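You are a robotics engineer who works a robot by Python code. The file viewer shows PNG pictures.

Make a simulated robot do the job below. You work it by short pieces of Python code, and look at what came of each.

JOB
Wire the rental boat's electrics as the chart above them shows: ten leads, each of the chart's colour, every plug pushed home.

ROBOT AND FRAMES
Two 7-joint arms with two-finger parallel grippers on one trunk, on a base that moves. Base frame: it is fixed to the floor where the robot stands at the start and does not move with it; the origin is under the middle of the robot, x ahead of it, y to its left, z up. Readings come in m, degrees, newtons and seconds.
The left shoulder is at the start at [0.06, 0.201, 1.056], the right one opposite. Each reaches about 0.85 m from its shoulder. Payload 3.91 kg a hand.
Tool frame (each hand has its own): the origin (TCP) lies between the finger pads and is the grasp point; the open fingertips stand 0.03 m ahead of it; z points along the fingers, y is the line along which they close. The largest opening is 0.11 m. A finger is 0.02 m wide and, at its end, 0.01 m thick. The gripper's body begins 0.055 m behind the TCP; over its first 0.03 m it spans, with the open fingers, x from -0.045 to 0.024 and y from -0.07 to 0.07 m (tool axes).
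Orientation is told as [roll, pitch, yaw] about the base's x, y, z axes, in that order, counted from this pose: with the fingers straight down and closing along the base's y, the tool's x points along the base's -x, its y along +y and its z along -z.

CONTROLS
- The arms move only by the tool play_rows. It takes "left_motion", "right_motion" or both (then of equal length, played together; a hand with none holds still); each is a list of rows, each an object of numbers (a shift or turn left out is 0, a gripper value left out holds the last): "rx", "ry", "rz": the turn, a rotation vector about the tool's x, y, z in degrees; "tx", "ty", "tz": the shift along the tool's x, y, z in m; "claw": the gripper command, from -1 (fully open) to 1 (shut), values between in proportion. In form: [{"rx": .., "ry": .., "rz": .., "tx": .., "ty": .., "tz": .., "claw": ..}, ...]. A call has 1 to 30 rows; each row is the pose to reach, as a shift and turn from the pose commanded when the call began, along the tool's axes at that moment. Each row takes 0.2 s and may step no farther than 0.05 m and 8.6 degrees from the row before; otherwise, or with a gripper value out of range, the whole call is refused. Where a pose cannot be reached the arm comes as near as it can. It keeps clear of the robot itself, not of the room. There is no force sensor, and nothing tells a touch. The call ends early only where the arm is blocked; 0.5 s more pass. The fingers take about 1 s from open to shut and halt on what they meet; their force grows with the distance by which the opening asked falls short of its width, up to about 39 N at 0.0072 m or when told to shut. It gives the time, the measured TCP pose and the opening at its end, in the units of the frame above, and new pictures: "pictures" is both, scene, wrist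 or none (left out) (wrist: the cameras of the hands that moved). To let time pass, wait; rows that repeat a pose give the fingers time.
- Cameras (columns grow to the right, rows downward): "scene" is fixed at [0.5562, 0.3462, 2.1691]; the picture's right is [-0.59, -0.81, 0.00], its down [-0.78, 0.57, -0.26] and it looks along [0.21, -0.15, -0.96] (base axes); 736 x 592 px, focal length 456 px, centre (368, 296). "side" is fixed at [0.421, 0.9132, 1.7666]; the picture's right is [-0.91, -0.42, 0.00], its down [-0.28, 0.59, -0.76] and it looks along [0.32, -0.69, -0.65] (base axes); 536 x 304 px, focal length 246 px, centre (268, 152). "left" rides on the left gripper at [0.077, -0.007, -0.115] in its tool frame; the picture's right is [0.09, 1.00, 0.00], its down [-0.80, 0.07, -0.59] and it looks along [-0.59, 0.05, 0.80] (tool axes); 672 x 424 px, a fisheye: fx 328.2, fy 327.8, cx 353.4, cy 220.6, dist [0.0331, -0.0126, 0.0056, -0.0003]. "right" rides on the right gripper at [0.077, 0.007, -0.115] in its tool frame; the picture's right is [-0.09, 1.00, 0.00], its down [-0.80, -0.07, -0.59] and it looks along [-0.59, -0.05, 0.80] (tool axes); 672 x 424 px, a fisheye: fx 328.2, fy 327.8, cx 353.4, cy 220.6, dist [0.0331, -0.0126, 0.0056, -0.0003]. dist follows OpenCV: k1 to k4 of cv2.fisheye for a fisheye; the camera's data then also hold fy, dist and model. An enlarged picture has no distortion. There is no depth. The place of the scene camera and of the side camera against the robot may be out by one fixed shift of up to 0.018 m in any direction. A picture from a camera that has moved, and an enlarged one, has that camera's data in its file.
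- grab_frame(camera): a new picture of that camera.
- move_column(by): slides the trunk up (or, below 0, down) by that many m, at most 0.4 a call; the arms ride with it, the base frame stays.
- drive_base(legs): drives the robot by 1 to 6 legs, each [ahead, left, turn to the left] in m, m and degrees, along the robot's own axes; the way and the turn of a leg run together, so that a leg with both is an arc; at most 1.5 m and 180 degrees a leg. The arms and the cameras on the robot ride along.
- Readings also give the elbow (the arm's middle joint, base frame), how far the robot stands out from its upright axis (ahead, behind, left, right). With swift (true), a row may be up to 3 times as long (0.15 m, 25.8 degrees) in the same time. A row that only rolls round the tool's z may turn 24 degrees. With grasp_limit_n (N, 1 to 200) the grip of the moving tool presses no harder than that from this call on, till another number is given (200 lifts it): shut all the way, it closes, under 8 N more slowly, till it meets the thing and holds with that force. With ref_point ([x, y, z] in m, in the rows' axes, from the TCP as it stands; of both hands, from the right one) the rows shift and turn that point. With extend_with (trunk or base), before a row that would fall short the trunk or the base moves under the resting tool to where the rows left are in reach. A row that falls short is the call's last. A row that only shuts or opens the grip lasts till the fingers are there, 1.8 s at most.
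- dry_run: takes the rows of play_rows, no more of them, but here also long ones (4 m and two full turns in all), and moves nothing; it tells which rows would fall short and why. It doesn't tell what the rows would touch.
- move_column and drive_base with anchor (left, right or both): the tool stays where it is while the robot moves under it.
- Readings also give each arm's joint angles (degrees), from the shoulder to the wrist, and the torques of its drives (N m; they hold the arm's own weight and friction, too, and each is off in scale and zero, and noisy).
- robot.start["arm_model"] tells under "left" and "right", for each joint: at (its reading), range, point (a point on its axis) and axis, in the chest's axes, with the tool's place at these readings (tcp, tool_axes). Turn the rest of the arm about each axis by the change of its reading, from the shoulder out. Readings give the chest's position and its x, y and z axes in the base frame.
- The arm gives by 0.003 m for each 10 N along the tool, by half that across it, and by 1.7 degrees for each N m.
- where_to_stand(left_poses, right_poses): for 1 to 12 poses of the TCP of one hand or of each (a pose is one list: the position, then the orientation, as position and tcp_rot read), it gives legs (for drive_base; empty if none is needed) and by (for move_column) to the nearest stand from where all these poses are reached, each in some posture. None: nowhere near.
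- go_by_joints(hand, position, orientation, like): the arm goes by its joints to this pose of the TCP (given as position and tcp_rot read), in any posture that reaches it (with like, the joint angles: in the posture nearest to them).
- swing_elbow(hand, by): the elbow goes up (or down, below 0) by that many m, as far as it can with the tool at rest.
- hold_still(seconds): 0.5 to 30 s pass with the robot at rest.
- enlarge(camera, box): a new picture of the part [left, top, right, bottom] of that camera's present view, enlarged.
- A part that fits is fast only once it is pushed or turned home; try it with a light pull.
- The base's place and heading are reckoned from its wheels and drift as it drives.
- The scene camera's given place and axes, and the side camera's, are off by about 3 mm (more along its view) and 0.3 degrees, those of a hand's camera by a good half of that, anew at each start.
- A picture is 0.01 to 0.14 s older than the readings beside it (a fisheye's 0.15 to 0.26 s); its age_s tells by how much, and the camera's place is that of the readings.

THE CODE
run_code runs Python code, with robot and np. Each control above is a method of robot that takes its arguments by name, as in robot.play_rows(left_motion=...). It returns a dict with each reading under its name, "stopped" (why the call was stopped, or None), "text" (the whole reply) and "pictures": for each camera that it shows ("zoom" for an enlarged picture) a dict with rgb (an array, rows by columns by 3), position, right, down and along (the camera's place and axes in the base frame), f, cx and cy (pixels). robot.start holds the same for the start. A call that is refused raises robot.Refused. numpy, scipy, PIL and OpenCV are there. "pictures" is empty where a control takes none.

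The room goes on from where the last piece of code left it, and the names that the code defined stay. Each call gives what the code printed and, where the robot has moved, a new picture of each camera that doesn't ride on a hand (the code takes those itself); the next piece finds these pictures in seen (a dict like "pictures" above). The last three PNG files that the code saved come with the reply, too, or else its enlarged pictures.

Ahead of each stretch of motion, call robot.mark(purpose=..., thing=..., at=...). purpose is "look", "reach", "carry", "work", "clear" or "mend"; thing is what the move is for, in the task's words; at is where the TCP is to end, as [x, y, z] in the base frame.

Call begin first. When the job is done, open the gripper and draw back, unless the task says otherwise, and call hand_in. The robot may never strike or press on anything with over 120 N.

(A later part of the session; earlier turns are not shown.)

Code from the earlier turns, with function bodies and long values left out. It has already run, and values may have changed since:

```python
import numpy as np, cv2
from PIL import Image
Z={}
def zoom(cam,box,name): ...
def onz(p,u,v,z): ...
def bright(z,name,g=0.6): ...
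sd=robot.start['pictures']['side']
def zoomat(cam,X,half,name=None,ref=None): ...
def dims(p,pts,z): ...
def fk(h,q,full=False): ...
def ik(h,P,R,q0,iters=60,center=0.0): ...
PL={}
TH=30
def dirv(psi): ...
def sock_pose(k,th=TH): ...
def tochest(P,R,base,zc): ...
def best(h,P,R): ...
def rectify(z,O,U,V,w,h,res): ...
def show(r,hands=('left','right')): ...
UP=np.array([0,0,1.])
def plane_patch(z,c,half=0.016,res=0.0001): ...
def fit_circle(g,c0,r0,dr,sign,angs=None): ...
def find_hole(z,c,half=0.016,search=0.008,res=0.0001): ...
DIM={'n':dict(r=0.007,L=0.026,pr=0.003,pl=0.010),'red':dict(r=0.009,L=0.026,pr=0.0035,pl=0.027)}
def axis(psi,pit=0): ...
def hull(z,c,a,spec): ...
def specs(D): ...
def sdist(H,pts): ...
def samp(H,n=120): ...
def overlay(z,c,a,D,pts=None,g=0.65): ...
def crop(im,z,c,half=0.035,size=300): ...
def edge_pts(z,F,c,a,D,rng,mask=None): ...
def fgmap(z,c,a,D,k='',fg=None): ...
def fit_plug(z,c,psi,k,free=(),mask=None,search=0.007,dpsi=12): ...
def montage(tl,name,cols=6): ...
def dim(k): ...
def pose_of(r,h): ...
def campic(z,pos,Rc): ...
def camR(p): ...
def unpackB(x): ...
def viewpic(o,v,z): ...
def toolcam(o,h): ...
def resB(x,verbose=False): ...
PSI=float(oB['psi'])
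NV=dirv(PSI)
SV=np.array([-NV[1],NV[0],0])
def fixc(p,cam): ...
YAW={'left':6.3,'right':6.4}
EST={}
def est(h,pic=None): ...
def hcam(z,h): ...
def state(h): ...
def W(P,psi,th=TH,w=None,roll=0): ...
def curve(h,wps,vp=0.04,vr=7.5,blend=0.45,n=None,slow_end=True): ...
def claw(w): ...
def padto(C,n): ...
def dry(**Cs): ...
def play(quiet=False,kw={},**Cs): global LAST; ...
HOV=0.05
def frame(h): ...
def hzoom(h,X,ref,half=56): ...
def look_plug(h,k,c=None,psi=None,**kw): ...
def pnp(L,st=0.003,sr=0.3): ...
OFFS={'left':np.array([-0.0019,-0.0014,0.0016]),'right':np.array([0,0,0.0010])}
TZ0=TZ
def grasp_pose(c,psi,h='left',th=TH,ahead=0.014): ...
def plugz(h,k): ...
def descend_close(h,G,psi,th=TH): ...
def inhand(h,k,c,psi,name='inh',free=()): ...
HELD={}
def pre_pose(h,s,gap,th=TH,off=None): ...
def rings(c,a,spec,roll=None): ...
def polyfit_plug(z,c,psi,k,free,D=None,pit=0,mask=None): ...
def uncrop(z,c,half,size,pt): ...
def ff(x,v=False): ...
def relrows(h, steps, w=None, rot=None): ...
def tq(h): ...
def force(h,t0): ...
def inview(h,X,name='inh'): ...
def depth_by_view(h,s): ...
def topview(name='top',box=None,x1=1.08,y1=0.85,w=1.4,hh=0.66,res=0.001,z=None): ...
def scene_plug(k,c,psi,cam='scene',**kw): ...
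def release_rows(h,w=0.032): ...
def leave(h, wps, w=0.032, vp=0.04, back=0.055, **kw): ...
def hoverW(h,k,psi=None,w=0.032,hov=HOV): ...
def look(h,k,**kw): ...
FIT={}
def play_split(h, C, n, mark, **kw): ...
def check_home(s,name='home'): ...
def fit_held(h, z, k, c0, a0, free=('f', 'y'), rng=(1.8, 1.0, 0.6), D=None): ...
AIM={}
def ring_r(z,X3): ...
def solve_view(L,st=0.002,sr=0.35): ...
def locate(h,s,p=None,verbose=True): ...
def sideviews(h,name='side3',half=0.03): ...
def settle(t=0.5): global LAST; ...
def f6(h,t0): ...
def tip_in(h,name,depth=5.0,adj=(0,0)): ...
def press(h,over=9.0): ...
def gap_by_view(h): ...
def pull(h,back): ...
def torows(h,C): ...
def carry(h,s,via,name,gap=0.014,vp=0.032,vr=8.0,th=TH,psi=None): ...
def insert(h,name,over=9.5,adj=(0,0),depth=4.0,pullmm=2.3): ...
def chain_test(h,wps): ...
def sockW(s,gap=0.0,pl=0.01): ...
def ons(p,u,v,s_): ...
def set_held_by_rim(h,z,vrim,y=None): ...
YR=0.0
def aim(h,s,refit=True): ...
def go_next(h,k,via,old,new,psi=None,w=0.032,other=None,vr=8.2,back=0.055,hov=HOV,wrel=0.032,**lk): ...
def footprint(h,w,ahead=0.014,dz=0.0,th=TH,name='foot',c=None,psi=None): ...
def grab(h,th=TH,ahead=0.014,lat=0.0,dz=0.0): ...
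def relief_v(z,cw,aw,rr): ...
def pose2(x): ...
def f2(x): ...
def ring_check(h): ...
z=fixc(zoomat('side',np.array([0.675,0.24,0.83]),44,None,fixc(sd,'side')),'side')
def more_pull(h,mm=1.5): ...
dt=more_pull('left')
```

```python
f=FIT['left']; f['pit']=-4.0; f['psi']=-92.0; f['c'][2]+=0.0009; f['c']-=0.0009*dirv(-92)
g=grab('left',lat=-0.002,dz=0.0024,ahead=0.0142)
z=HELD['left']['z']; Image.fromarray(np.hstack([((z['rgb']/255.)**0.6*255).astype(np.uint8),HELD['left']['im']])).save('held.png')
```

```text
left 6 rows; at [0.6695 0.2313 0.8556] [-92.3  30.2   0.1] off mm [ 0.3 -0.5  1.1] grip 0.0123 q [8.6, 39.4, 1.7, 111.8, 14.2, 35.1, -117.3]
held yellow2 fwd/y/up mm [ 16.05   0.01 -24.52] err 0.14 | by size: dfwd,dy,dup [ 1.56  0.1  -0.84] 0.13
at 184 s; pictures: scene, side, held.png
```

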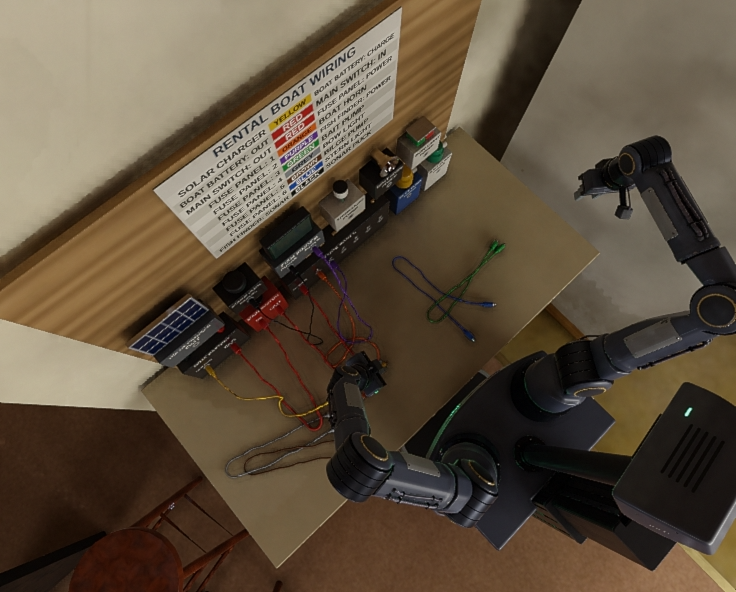

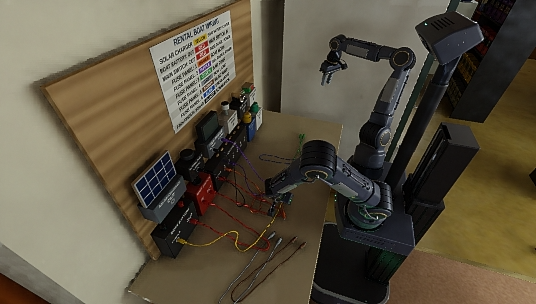

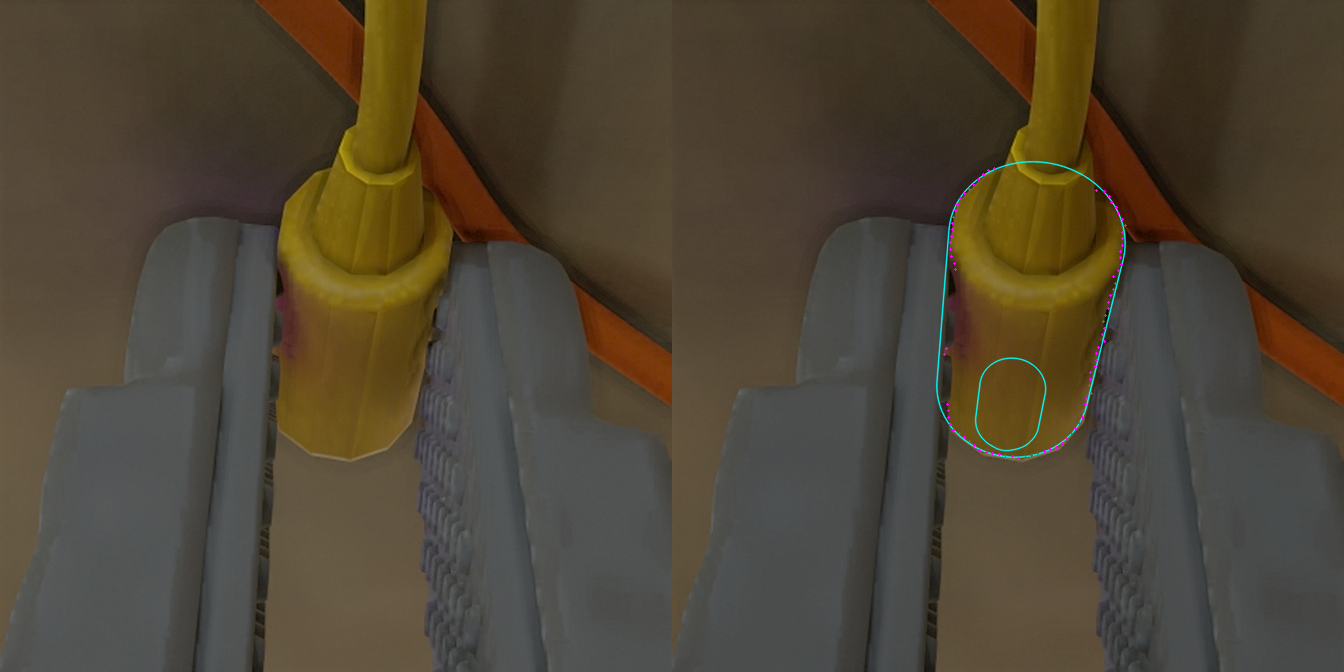

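```python
def repitch(h,pit,vrim,th=TH,z=None,y=None):
    # turn the held plug about its front face to the given pitch, then slide it along to match the front rim
    H=HELD[h]; fr=H['c']+0.013*H['a']; a=np.array([-np.cos(np.radians(th-pit)),0,np.sin(np.radians(th-pit))]); H['a']=a; H['c']=fr-0.013*a
    set_held_by_rim(h,H['z'] if z is None else z,vrim,y); return th-pit
th2=repitch('left',-2.5,462)
carry('left','solar',lambda P,Q:[W(P+[0.0,0.01,0.13],YAW['left']+5),W([0.73,0.45,1.10],-35,31),W(Q-0.07*NV+[0,0.0,0.0],PSI-3,th2)],'yellow lead, second plug to SOLAR CHARGER',vp=0.034,th=th2)
ring_check('left'); sideviews('left'); topview(box=[170,200,620,560]);
```

```text
fwd 16.63
dry 19 rows: every row is in reach
left 19 rows; at [0.9006 0.5575 1.0936] [ 6.1 32.3  0.3] off mm [ 0.6  0.1 -2.4] grip 0.0123 q [5.5, 40.0, -25.0, 49.4, 12.7, 55.7, -29.5]
socket solar seen True n 1 offset (n,s,z) [-2.5 -1.9  1.3] rot [-0.    0.04  0.01] res 0.0 sd [1.9 1.  1.3]
slip fwd,y [-0.7  -0.02] err 0.19
socket - tip (n,s,z) mm [14.9  1.1  3.2] axis yaw 0.1 pitch -0.2
ring r 9.455 centre [ 0.06 -0.27] e 0.32 -> socket shift (n,s,z) mm [ 1.   0.1 -0.5]
at 189 s; pictures: scene, side, pre.png, side3.png, top.png
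```

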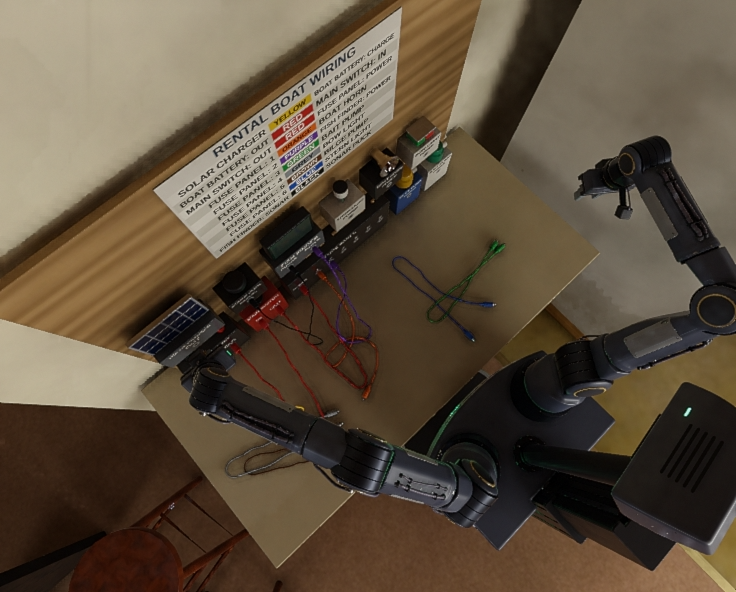

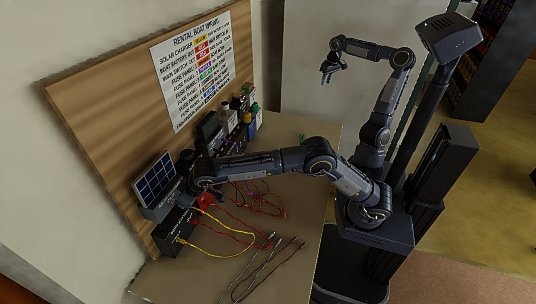

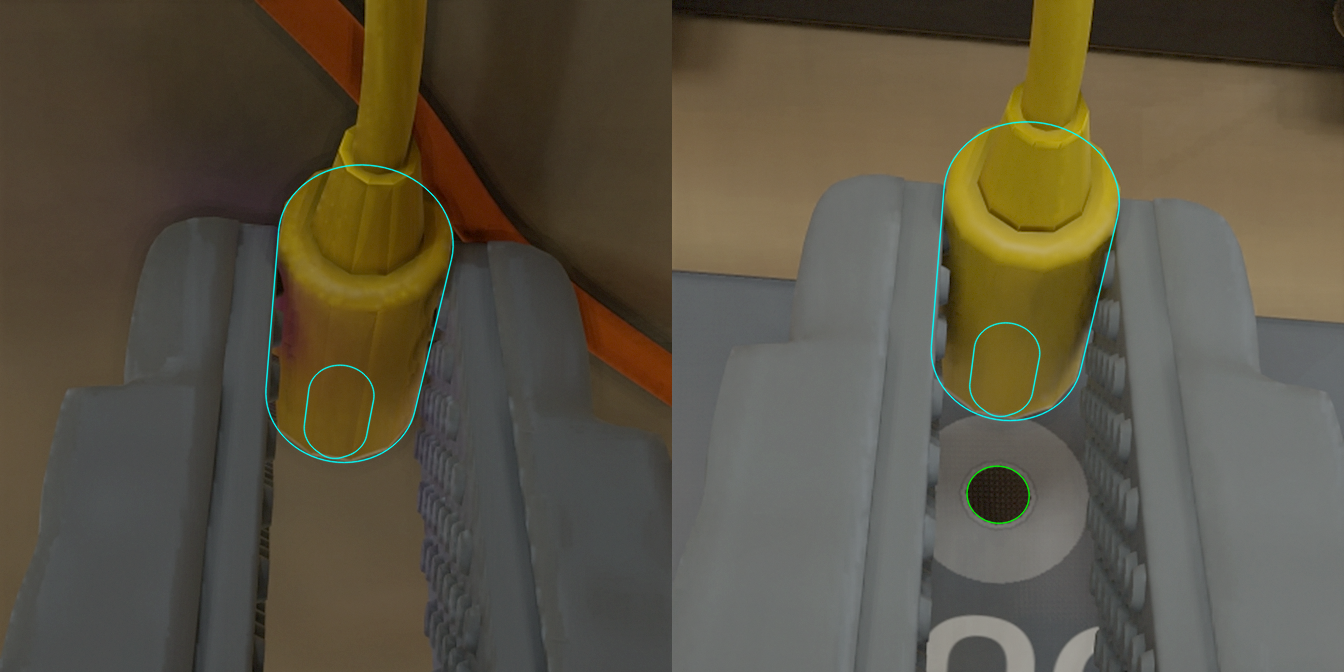

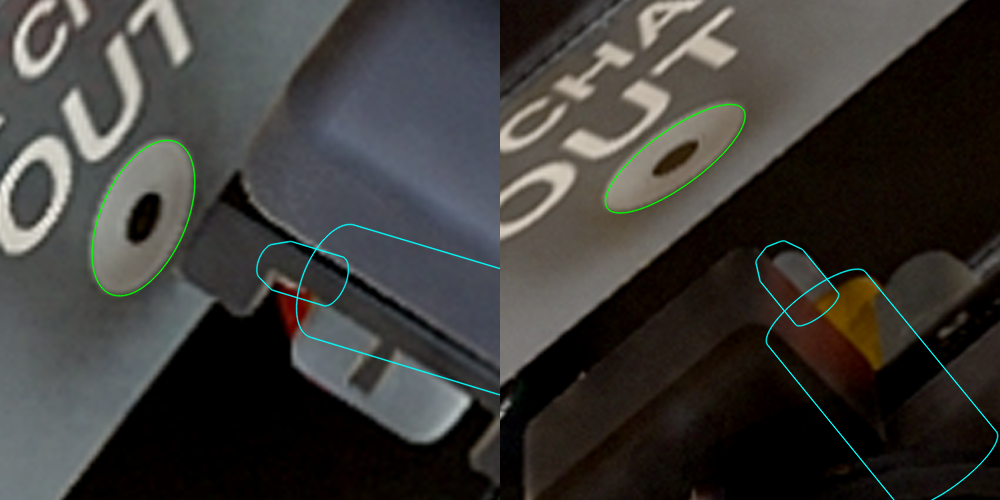

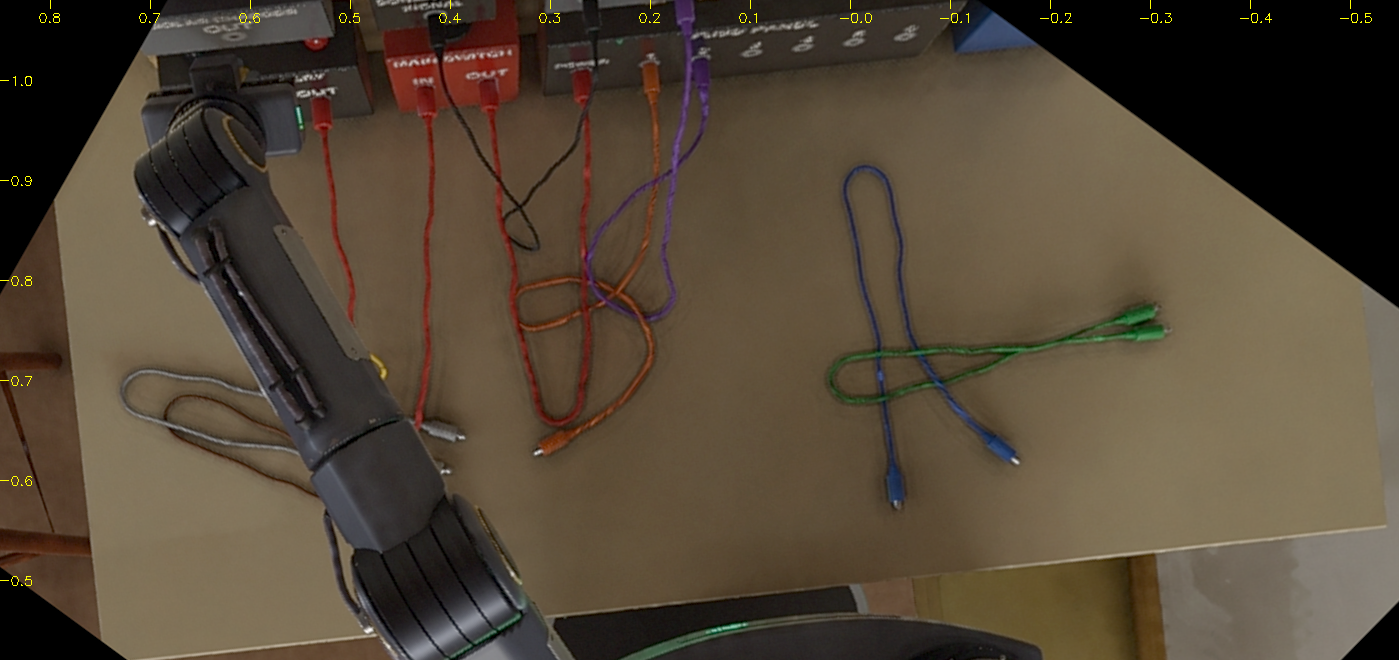

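```python
AIM['left']['d'][0]+=1.0
def insert(h,name,over=9.5,adj=(0,0),depth=4.0,pullmm=2.7):
    F=tip_in(h,name,depth,adj)
    if abs((tq(h)-AIM[h]['t0'])[5])>1.7:
        print('RESISTANCE at the tip'); inview(h,AIM[h]['Xs']-0.02*NV); return False
    F=press(h,over)
    if abs((tq(h)-AIM[h]['t0'])[5])>3.0:
        extra=np.clip((abs((tq(h)-AIM[h]['t0'])[5])-4.3)*1.3,-1.0,1.8); pull(h,over+pullmm+extra)
    else: print('LOW press force')
    gap_by_view(h); return True
insert('left','yellow lead, second plug into SOLAR CHARGER',adj=(0,-0.5))
z=zoom('scene',[410,225,533,324],'x2'); bright(z,'x2')
z=zoom('side',[225,215,325,304],'x3'); Image.fromarray(cv2.resize(((z['rgb']/255.)**0.55*255).astype(np.uint8),None,fx=2,fy=2,interpolation=cv2.INTER_CUBIC)).save('sb.png')
```

```text
tip in: moved [17.7  2.   3.7] of 19.9 force [ 0.2 -0.9  1.7] dtau [-1.18 -0.81  0.18 -0.66 -0.01 -0.13  0.06]
press: force [16.3  2.1  6.8] dtau [-3.68 -3.    1.75 -4.8   1.09 -3.85  0.1 ] tilt 31.0
pull: force [-11.8  -4.3   2.5] dtau [-0.94 -2.04 -0.36  1.29 -0.22  1.78  0.03] tilt 32.9
socket solar seen False n 0 offset (n,s,z) [-2.7 -1.7  0.9] rot [0. 0. 0.] res None sd None
face - socket (n,s,z) mm [0.9 0.5 0.9] slip [-1.1  0.2]
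at 193 s; pictures: scene, side, x2.png, x3.png, sb.png
```

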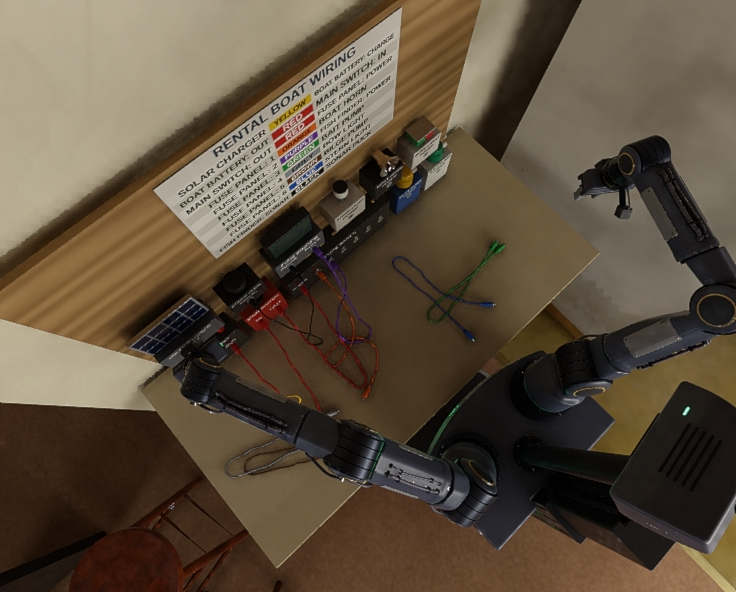

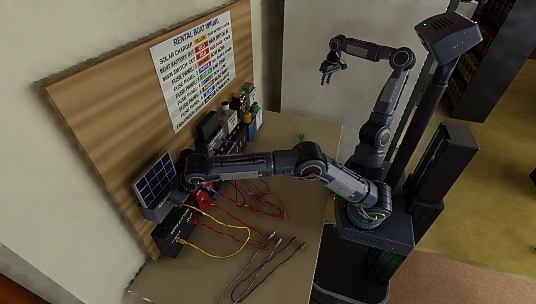

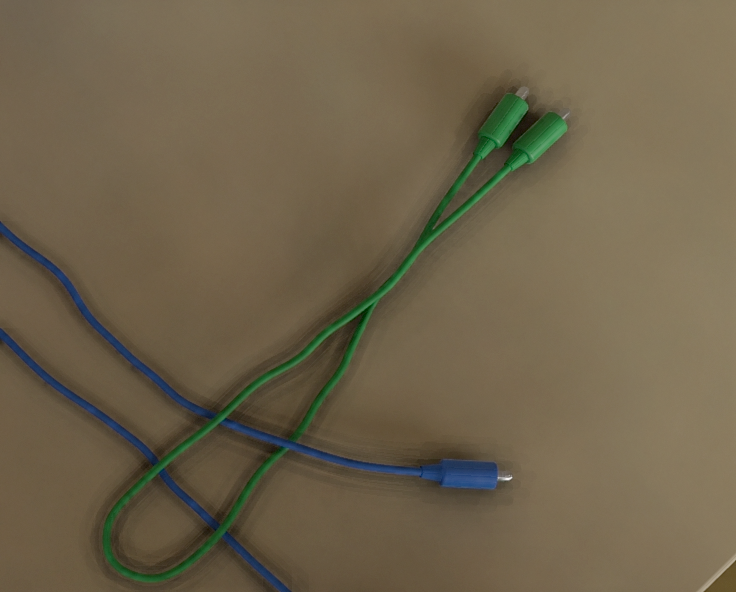

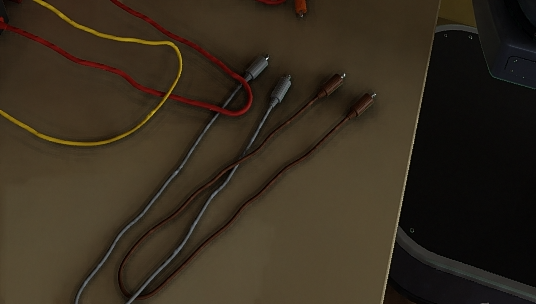

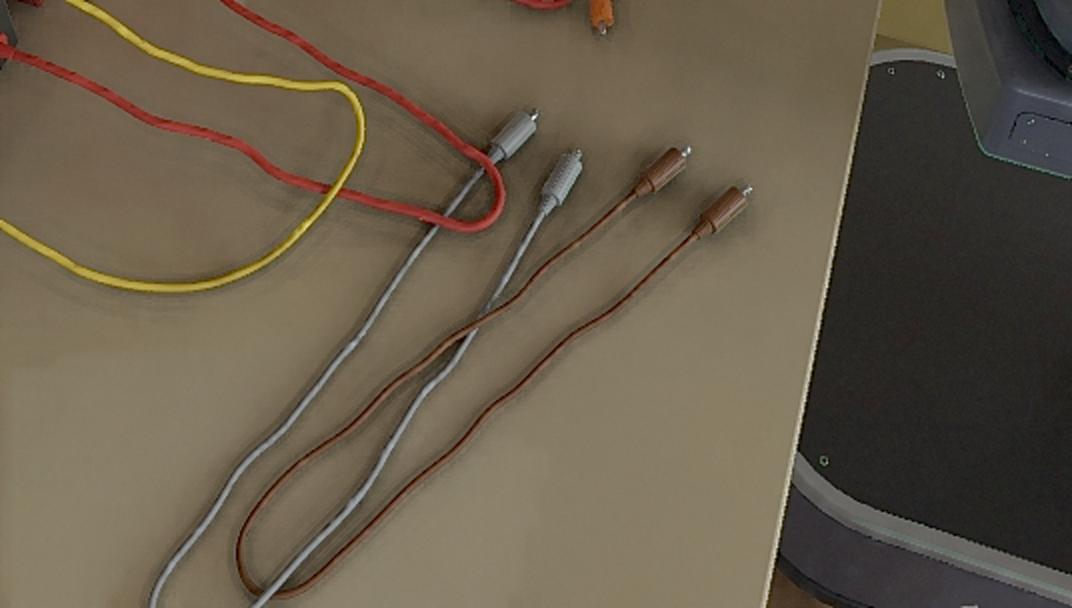

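```python
z=fixc(Z['x2'],'scene'); zc=TZ0+0.0069
for k,uv,t_,b_ in[('green2',(540,138),(566,115),(514,165)),('green1',(503,120),(523,92),(482,152))]:
    c=onz(z,*uv,zc); d=onz(z,*t_,zc)-onz(z,*b_,zc); PL[k]=scene_plug(k,c,np.degrees(np.arctan2(d[1],d[0])),search=0.003,dpsi=4)
print('gap',np.linalg.norm(PL['green1'][0]-PL['green2'][0]))
PL['brown1']=scene_plug('brown1',PL['brown1'][0],-118,cam='side'); PL['brown2']=scene_plug('brown2',PL['brown2'][0],-118,cam='side')
Hg=hoverW('right','green2'); Hb=hoverW('left','brown1')
chain_test('right',[Hg,W(Hg[:3]-[0,0,HOV],Hg[3]),W(Hg[:3]+[0,0.02,0.1],Hg[3]),W([0.8,0.0,1.03],-20),sockW('f3',0.05),sockW('f3')])
P,R=EST['left']
chain_test('left',[W(P-R[:,2]*0.055,PSI,32),W([0.72,0.5,1.12],-50),Hb,W(Hb[:3]-[0,0,HOV],Hb[3]),W([0.58,0.45,1.2],-100),W([0.58,0.3,1.36],-80),W([0.6,-0.05,1.34],-50),W([0.8,0.0,1.05],-10),sockW('f5',0.05),sockW('f5'),W(sockW('f5')[:3]+0.01*NV,PSI)])
bright(Z['home'],'seat',0.6)
```

```text
green2 scene [ 0.7471 -0.2972  0.8273] -83.9 err 0.11 96
green1 scene [ 0.7653 -0.2879  0.8273] -73.2 err 0.1 96
gap 0.020389768759032343
brown1 side [0.5601 0.3895 0.8273] -115.0 err 0.64 92
brown2 side [0.5188 0.3981 0.8273] -114.5 err 0.64 91
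segment ends [ 7  9 13 21 26 28]
dry 28 rows: every row is in reach
segment ends [ 1  4  7  8 11 13 16 20 22 23 24]
dry 24 rows: left hand would fall short: row 13, 23, 24 (row 13: joint 6 at its end (1 is at the shoulder); short by 0.075 m and 6.0 degrees; another posture of the arm reaches the last pose; with extend_with the robot looks for a place from which the rows are in reach)
at 193 s; pictures: scene, side, sp_brown1.png, sp_brown2.png, seat.png
```

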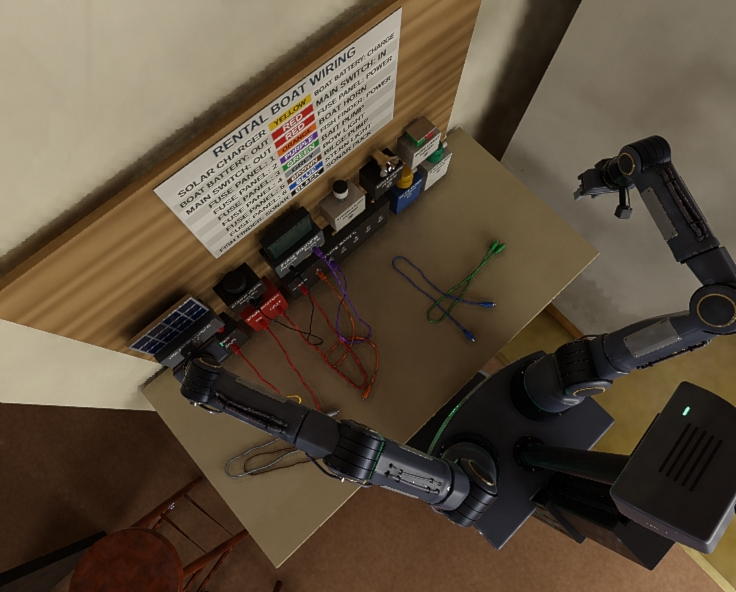

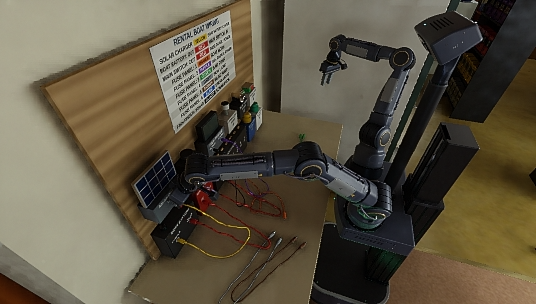

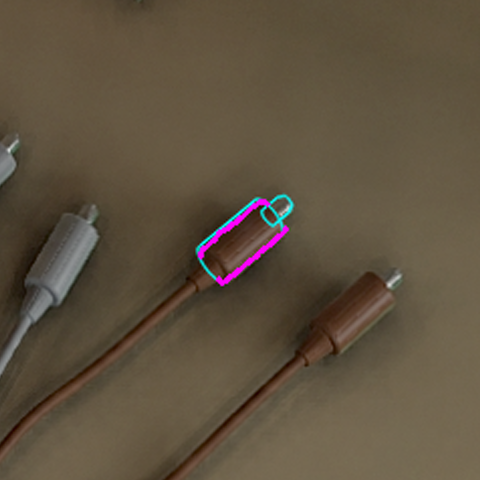

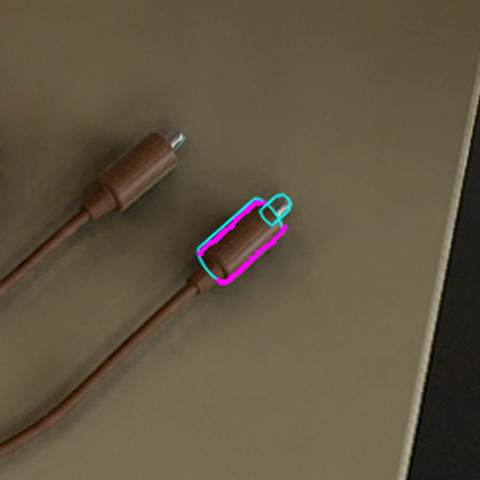

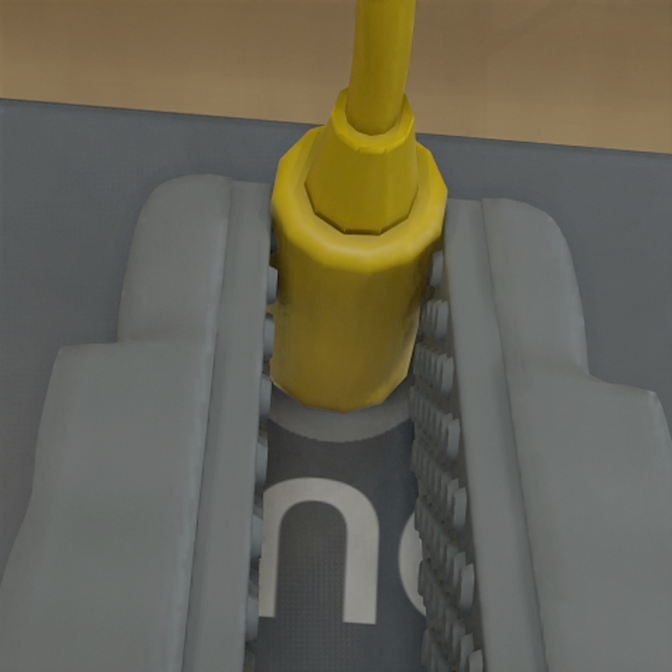

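```python
PL['brown1']=(np.array([0.5595,0.3905,TZ0+0.007]),-116.5)
OFFS['right']=np.array([0.0,0.0,0.0010])
Hg=hoverW('right','green2',w=0.022); Hb=hoverW('left','brown1')
P,R=EST['left']; CL=leave('left',[W([0.73,0.52,1.14],-45),W(Hb[:3]+[0.02,0.02,0.08],Hb[3]+10),Hb],vr=8.2)
CR=curve('right',[W(Hg[:3]+[-0.01,-0.01,0.08],Hg[3]+5,28,0.022),Hg],n=len(CL)-3)
if 'every row' in dry(left=CL[1:],right=CR)['text']:
    robot.mark(purpose='clear',thing='yellow lead, second plug',at=[float(v) for v in P-R[:,2]*0.055]); play(quiet=True,left=CL[:1])
    robot.mark(purpose='reach',thing='green lead, first plug',at=[float(v) for v in Hg[:3]-[0,0,HOV]])
    play(left=CL[1:],right=CR); settle()
    check_home('solar')
    f=look('right','green2',search=0.005,dpsi=4); footprint('right',0.022)
    c1,ps1=PL['green1']; c1=c1+f['c']-PL['green2'][0]; c1[2]=f['c'][2]; g1=fit_plug(f['z'],c1,ps1,'green1',search=0.003,dpsi=4); d=g1['c']-f['c']; print('other plug: fwd,left mm',d@dirv(f['psi'])*1000,d@dirv(f['psi']+90)*1000,g1['psi'],g1['err'])
```

```text
dry 18 rows: every row is in reach
left 18 rows; at [0.5613 0.4023 0.9024] [-116.8   30.2    0.3] off mm [-1.9  1.3  0.3] grip 0.0321 q [25.3, 24.7, -6.5, 109.9, -0.5, 62.2, -151.7]
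right 18 rows; at [ 0.7458 -0.2834  0.9022] [-83.7  29.8   0.1] off mm [ 0.2 -0.1  0. ] grip 0.0222 q [-30.8, 45.4, -56.2, 110.0, -24.5, 30.7, 98.7]
green2 at [ 0.7436 -0.2999  0.8283] psi -83.3 moved mm [-3.5 -2.7  0. ] err 0.14 96 pit 0.0 {'r': 6.9, 'L': 26.0, 'pr': 3.0, 'pl': 10.0}
other plug: fwd,left mm -7.17254970263936 19.35329040054952 -73.03279228988688 0.06315559675292619
at 199 s; pictures: scene, side, home.png, look.png, foot.png
```

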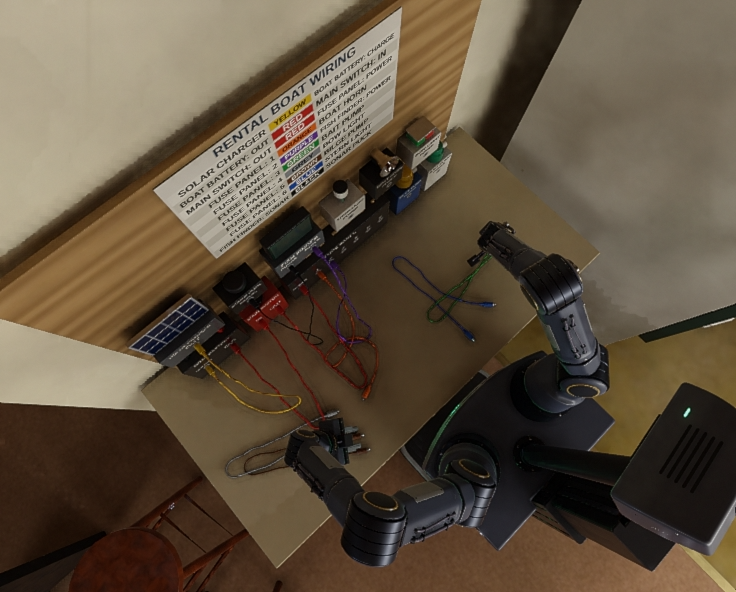

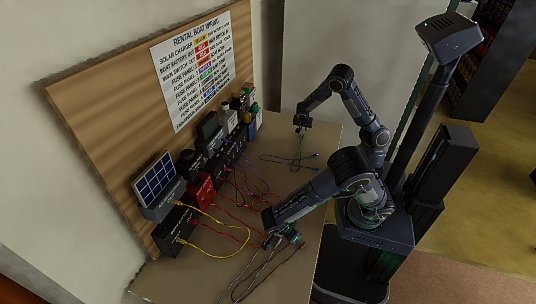

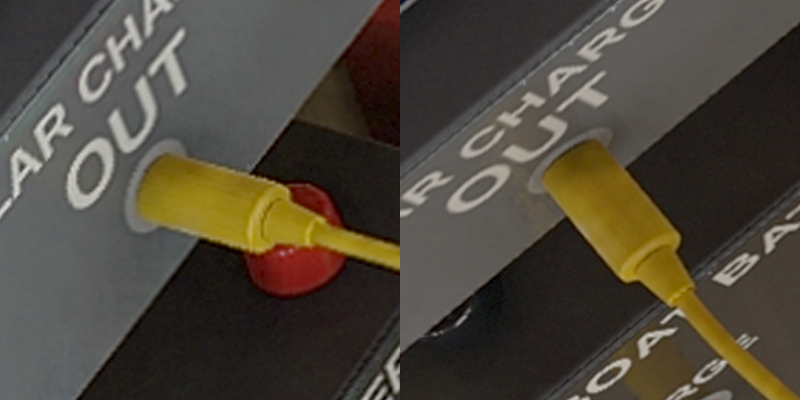

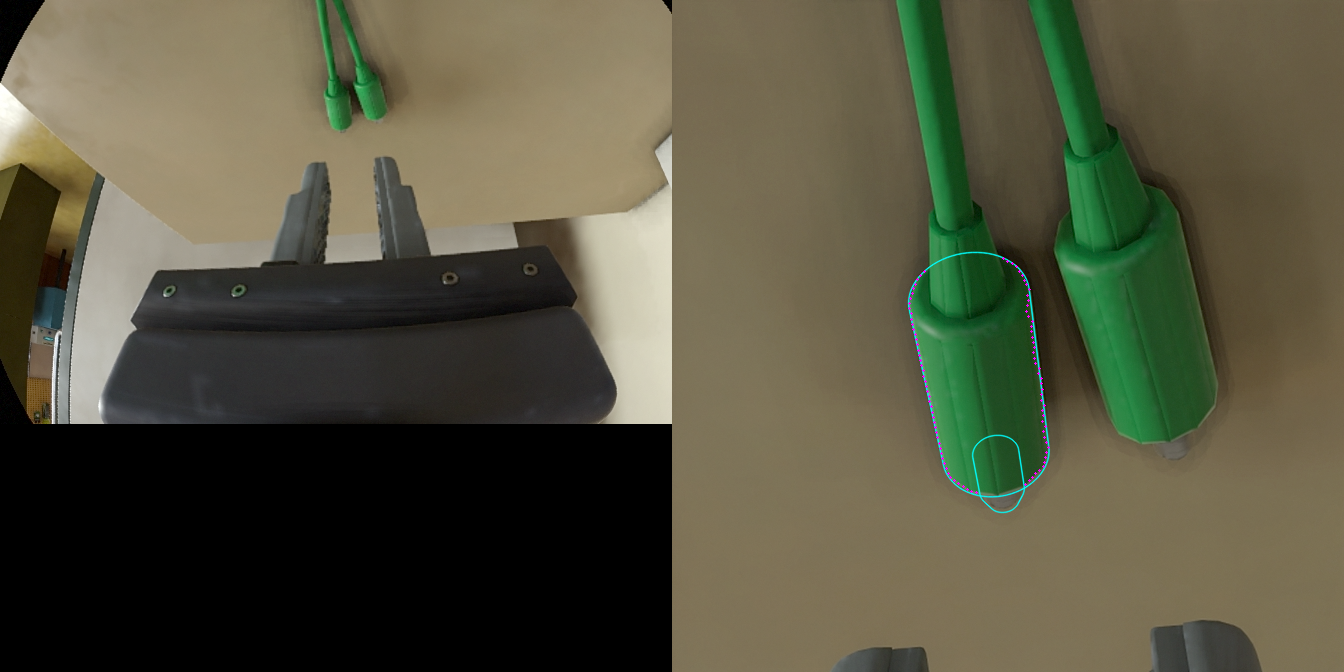

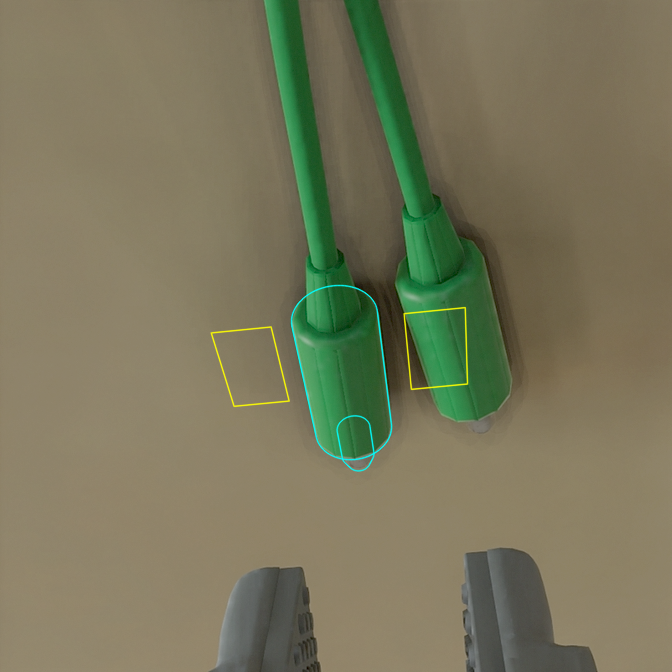

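```python
OFFS['right']=np.array([-0.0028,-0.002,0.0010])
f=FIT['right']; psi=f['psi']; G=grasp_pose(f['c'],psi,'right'); d_=dirv(psi)
C1=curve('right',[W(G+0.027*d_+[0,0,0.03],psi,TH,0.013),W(G+0.027*d_,psi,TH,0.013)],vp=0.018)
C2=np.array([W(G+0.024*d_,psi,TH,0.017),W(G+0.0215*d_,psi,TH,0.021),W(G+0.021*d_,psi,TH,0.046),W(G+0.021*d_,psi,TH,0.046)])
play(right=np.vstack([C1,C2])); settle()
p=frame('right'); z=hzoom('right',f['c'],p,85); Z['gz']=z; Image.fromarray(overlay(z,f['c'],axis(psi),DIM['n'])).save('chk.png')
```

```text
right 9 rows; at [ 0.7426 -0.308   0.8528] [-83.3  30.4  -0. ] off mm [-1.9 -1.1  0.6] grip 0.046 q [-23.7, 52.3, -55.0, 110.2, -23.9, 21.2, 98.9]
at 201 s; pictures: scene, side, chk.png
```

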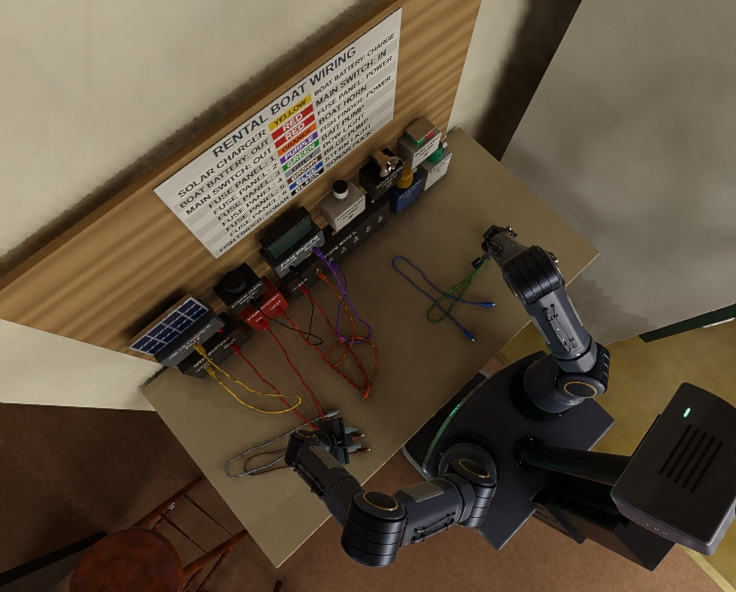

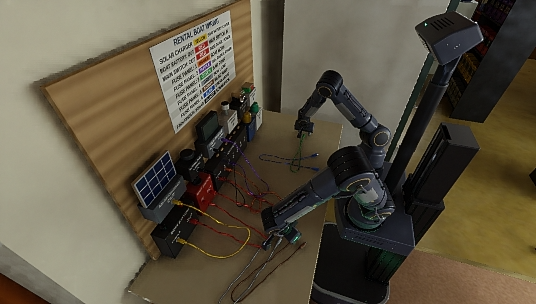

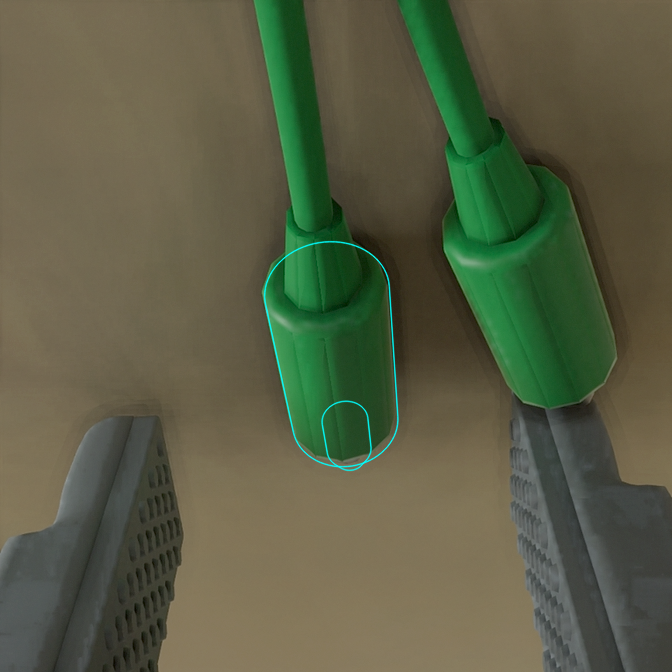

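```python
z=Z['gz']; g0=fit_plug(z,f['c'],psi,'green2',search=0.003,dpsi=4); print(g0['c']-f['c'],g0['psi'],g0['err'])
c1=onz(z,530,290,f['c'][2]); g1=fit_plug(z,c1,psi+14,'green1',search=0.003,dpsi=8); d=g1['c']-g0['c']; print('other: fwd,left',d@d_*1000,d@dirv(psi+90)*1000,g1['psi']-psi)
def close_and_fit(h,k,c,G,th=TH,pt=0):
    p=frame(h); P,R=EST[h]; z=hzoom(h,c+0.005*dirv(YAW[h]),p,56)
    hz=(P[2]+G[2])/2; c=c.copy(); c[2]=c[2]+P[2]-hz
    c0=R.T@(c-P); c0[1]=0.00015 if h=='left' else YR; a0=np.array([-np.cos(np.radians(th-pt)),0,np.sin(np.radians(th-pt))]); up=np.cross(a0,[0,1,0])
    g=fit_held(h,z,k,c0,a0); g2=fit_held(h,z,k,g['c'],a0,free=('f','y','u'),rng=(0.6,))
    print('held',k,'fwd/y/up mm',np.round([g['c']@a0*1000,g['c'][1]*1000,g['c']@up*1000],2),'err',round(g['err'],2),'| by size: dfwd,dy,dup',g2['x'].round(2),round(g2['err'],2))
    HELD[h]=dict(k=k,c=g['c'],a=a0,z=z,P=P,R=R,im=g['im']); Image.fromarray(g['im']).save('held.png'); return g
P,R=EST['right']; G=grasp_pose(g0['c'],psi,'right')-0.0008*dirv(psi+90); G[2]=P[2]-0.0003
C=np.array([W(P+0.001*d_,psi,TH,0.018),W(P*0.85+G*0.15,psi,TH,0.018),W(P*0.55+G*0.45,psi,TH,0.018),W(P*0.2+G*0.8,psi,TH,0.018),W(G,psi,TH,0.018),W(G,psi,TH,0.018),W(G,psi,TH,0.0)])
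play(right=C)
g=close_and_fit('right','green2',g0['c'],grasp_pose(g0['c'],psi,'right'))
```

```text
[-0.0004  0.0018  0.    ] -83.48351027104931 0.12084529519356994
other: fwd,left -7.621629340305735 23.17380721898194 17.457237404497107
right 7 rows; at [ 0.7417 -0.2825  0.8532] [-83.2  29.7  -0.1] off mm [0.9 1.8 1. ] grip 0.0124 q [-26.8, 52.9, -54.3, 111.0, -22.4, 22.6, 100.5]
held green2 fwd/y/up mm [ 12.38  -0.26 -23.93] err 0.26 | by size: dfwd,dy,dup [ 3.97 -0.25 -2.41] 0.1
at 204 s; pictures: scene, side, held.png
```

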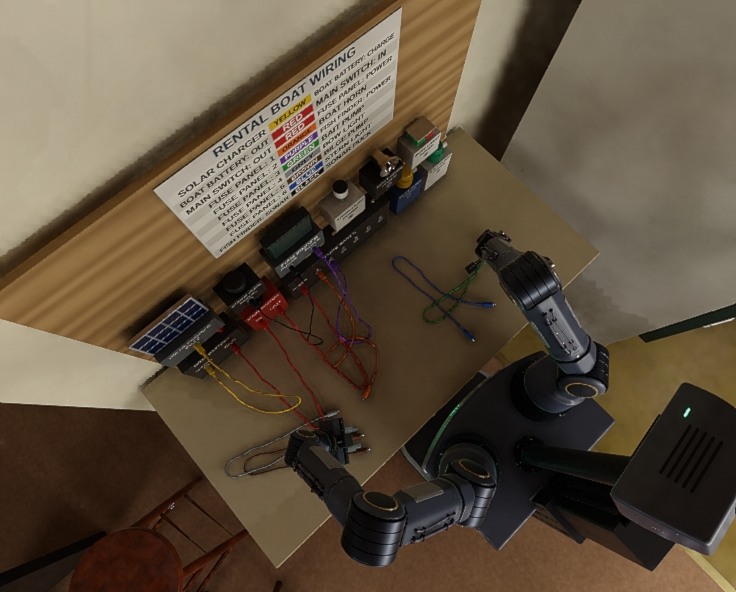

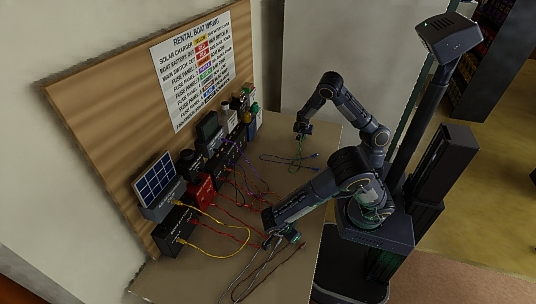

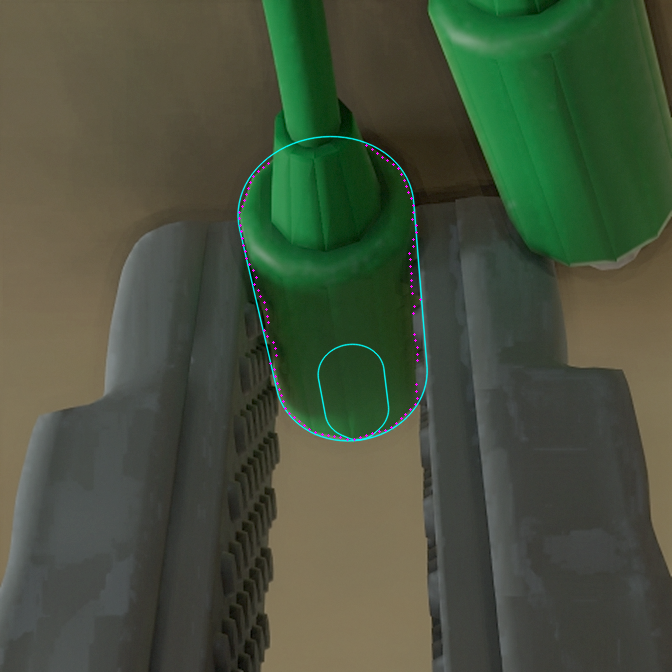

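```python
YR=-0.0003
carry('right','f3',lambda P,Q:[W(P+[-0.005,0.0,0.12],YAW['right']+3),W([0.77,-0.03,1.03],-25),W(Q-0.08*NV+[0,-0.012,0.025],PSI-3)],'green lead, first plug to FUSE PANEL: 3',vp=0.034)
ring_check('right'); sideviews('right'); topview(box=[170,200,620,560]);
```

```text
dry 20 rows: every row is in reach
right 20 rows; at [0.951  0.1035 0.9164] [ 6.1 29.9  0.1] off mm [-1.5  0.3  1.5] grip 0.0123 q [-27.7, 61.7, -15.4, 67.6, -27.6, 32.5, 38.8]
socket f3 seen True n 5 offset (n,s,z) [-2.1 -1.6  0.4] rot [ 0.09 -0.    0.04] res 0.1 sd [0.6 0.3 1. ]
slip fwd,y [0.19 0.17] err 0.28
socket - tip (n,s,z) mm [16.3  0.3 -1.6] axis yaw 0.0 pitch -0.1
ring r 9.584 centre [-0.08 -0.24] e 0.59 -> socket shift (n,s,z) mm [-1.4  0.1  0.7]
at 208 s; pictures: scene, side, pre.png, side3.png, top.png
```

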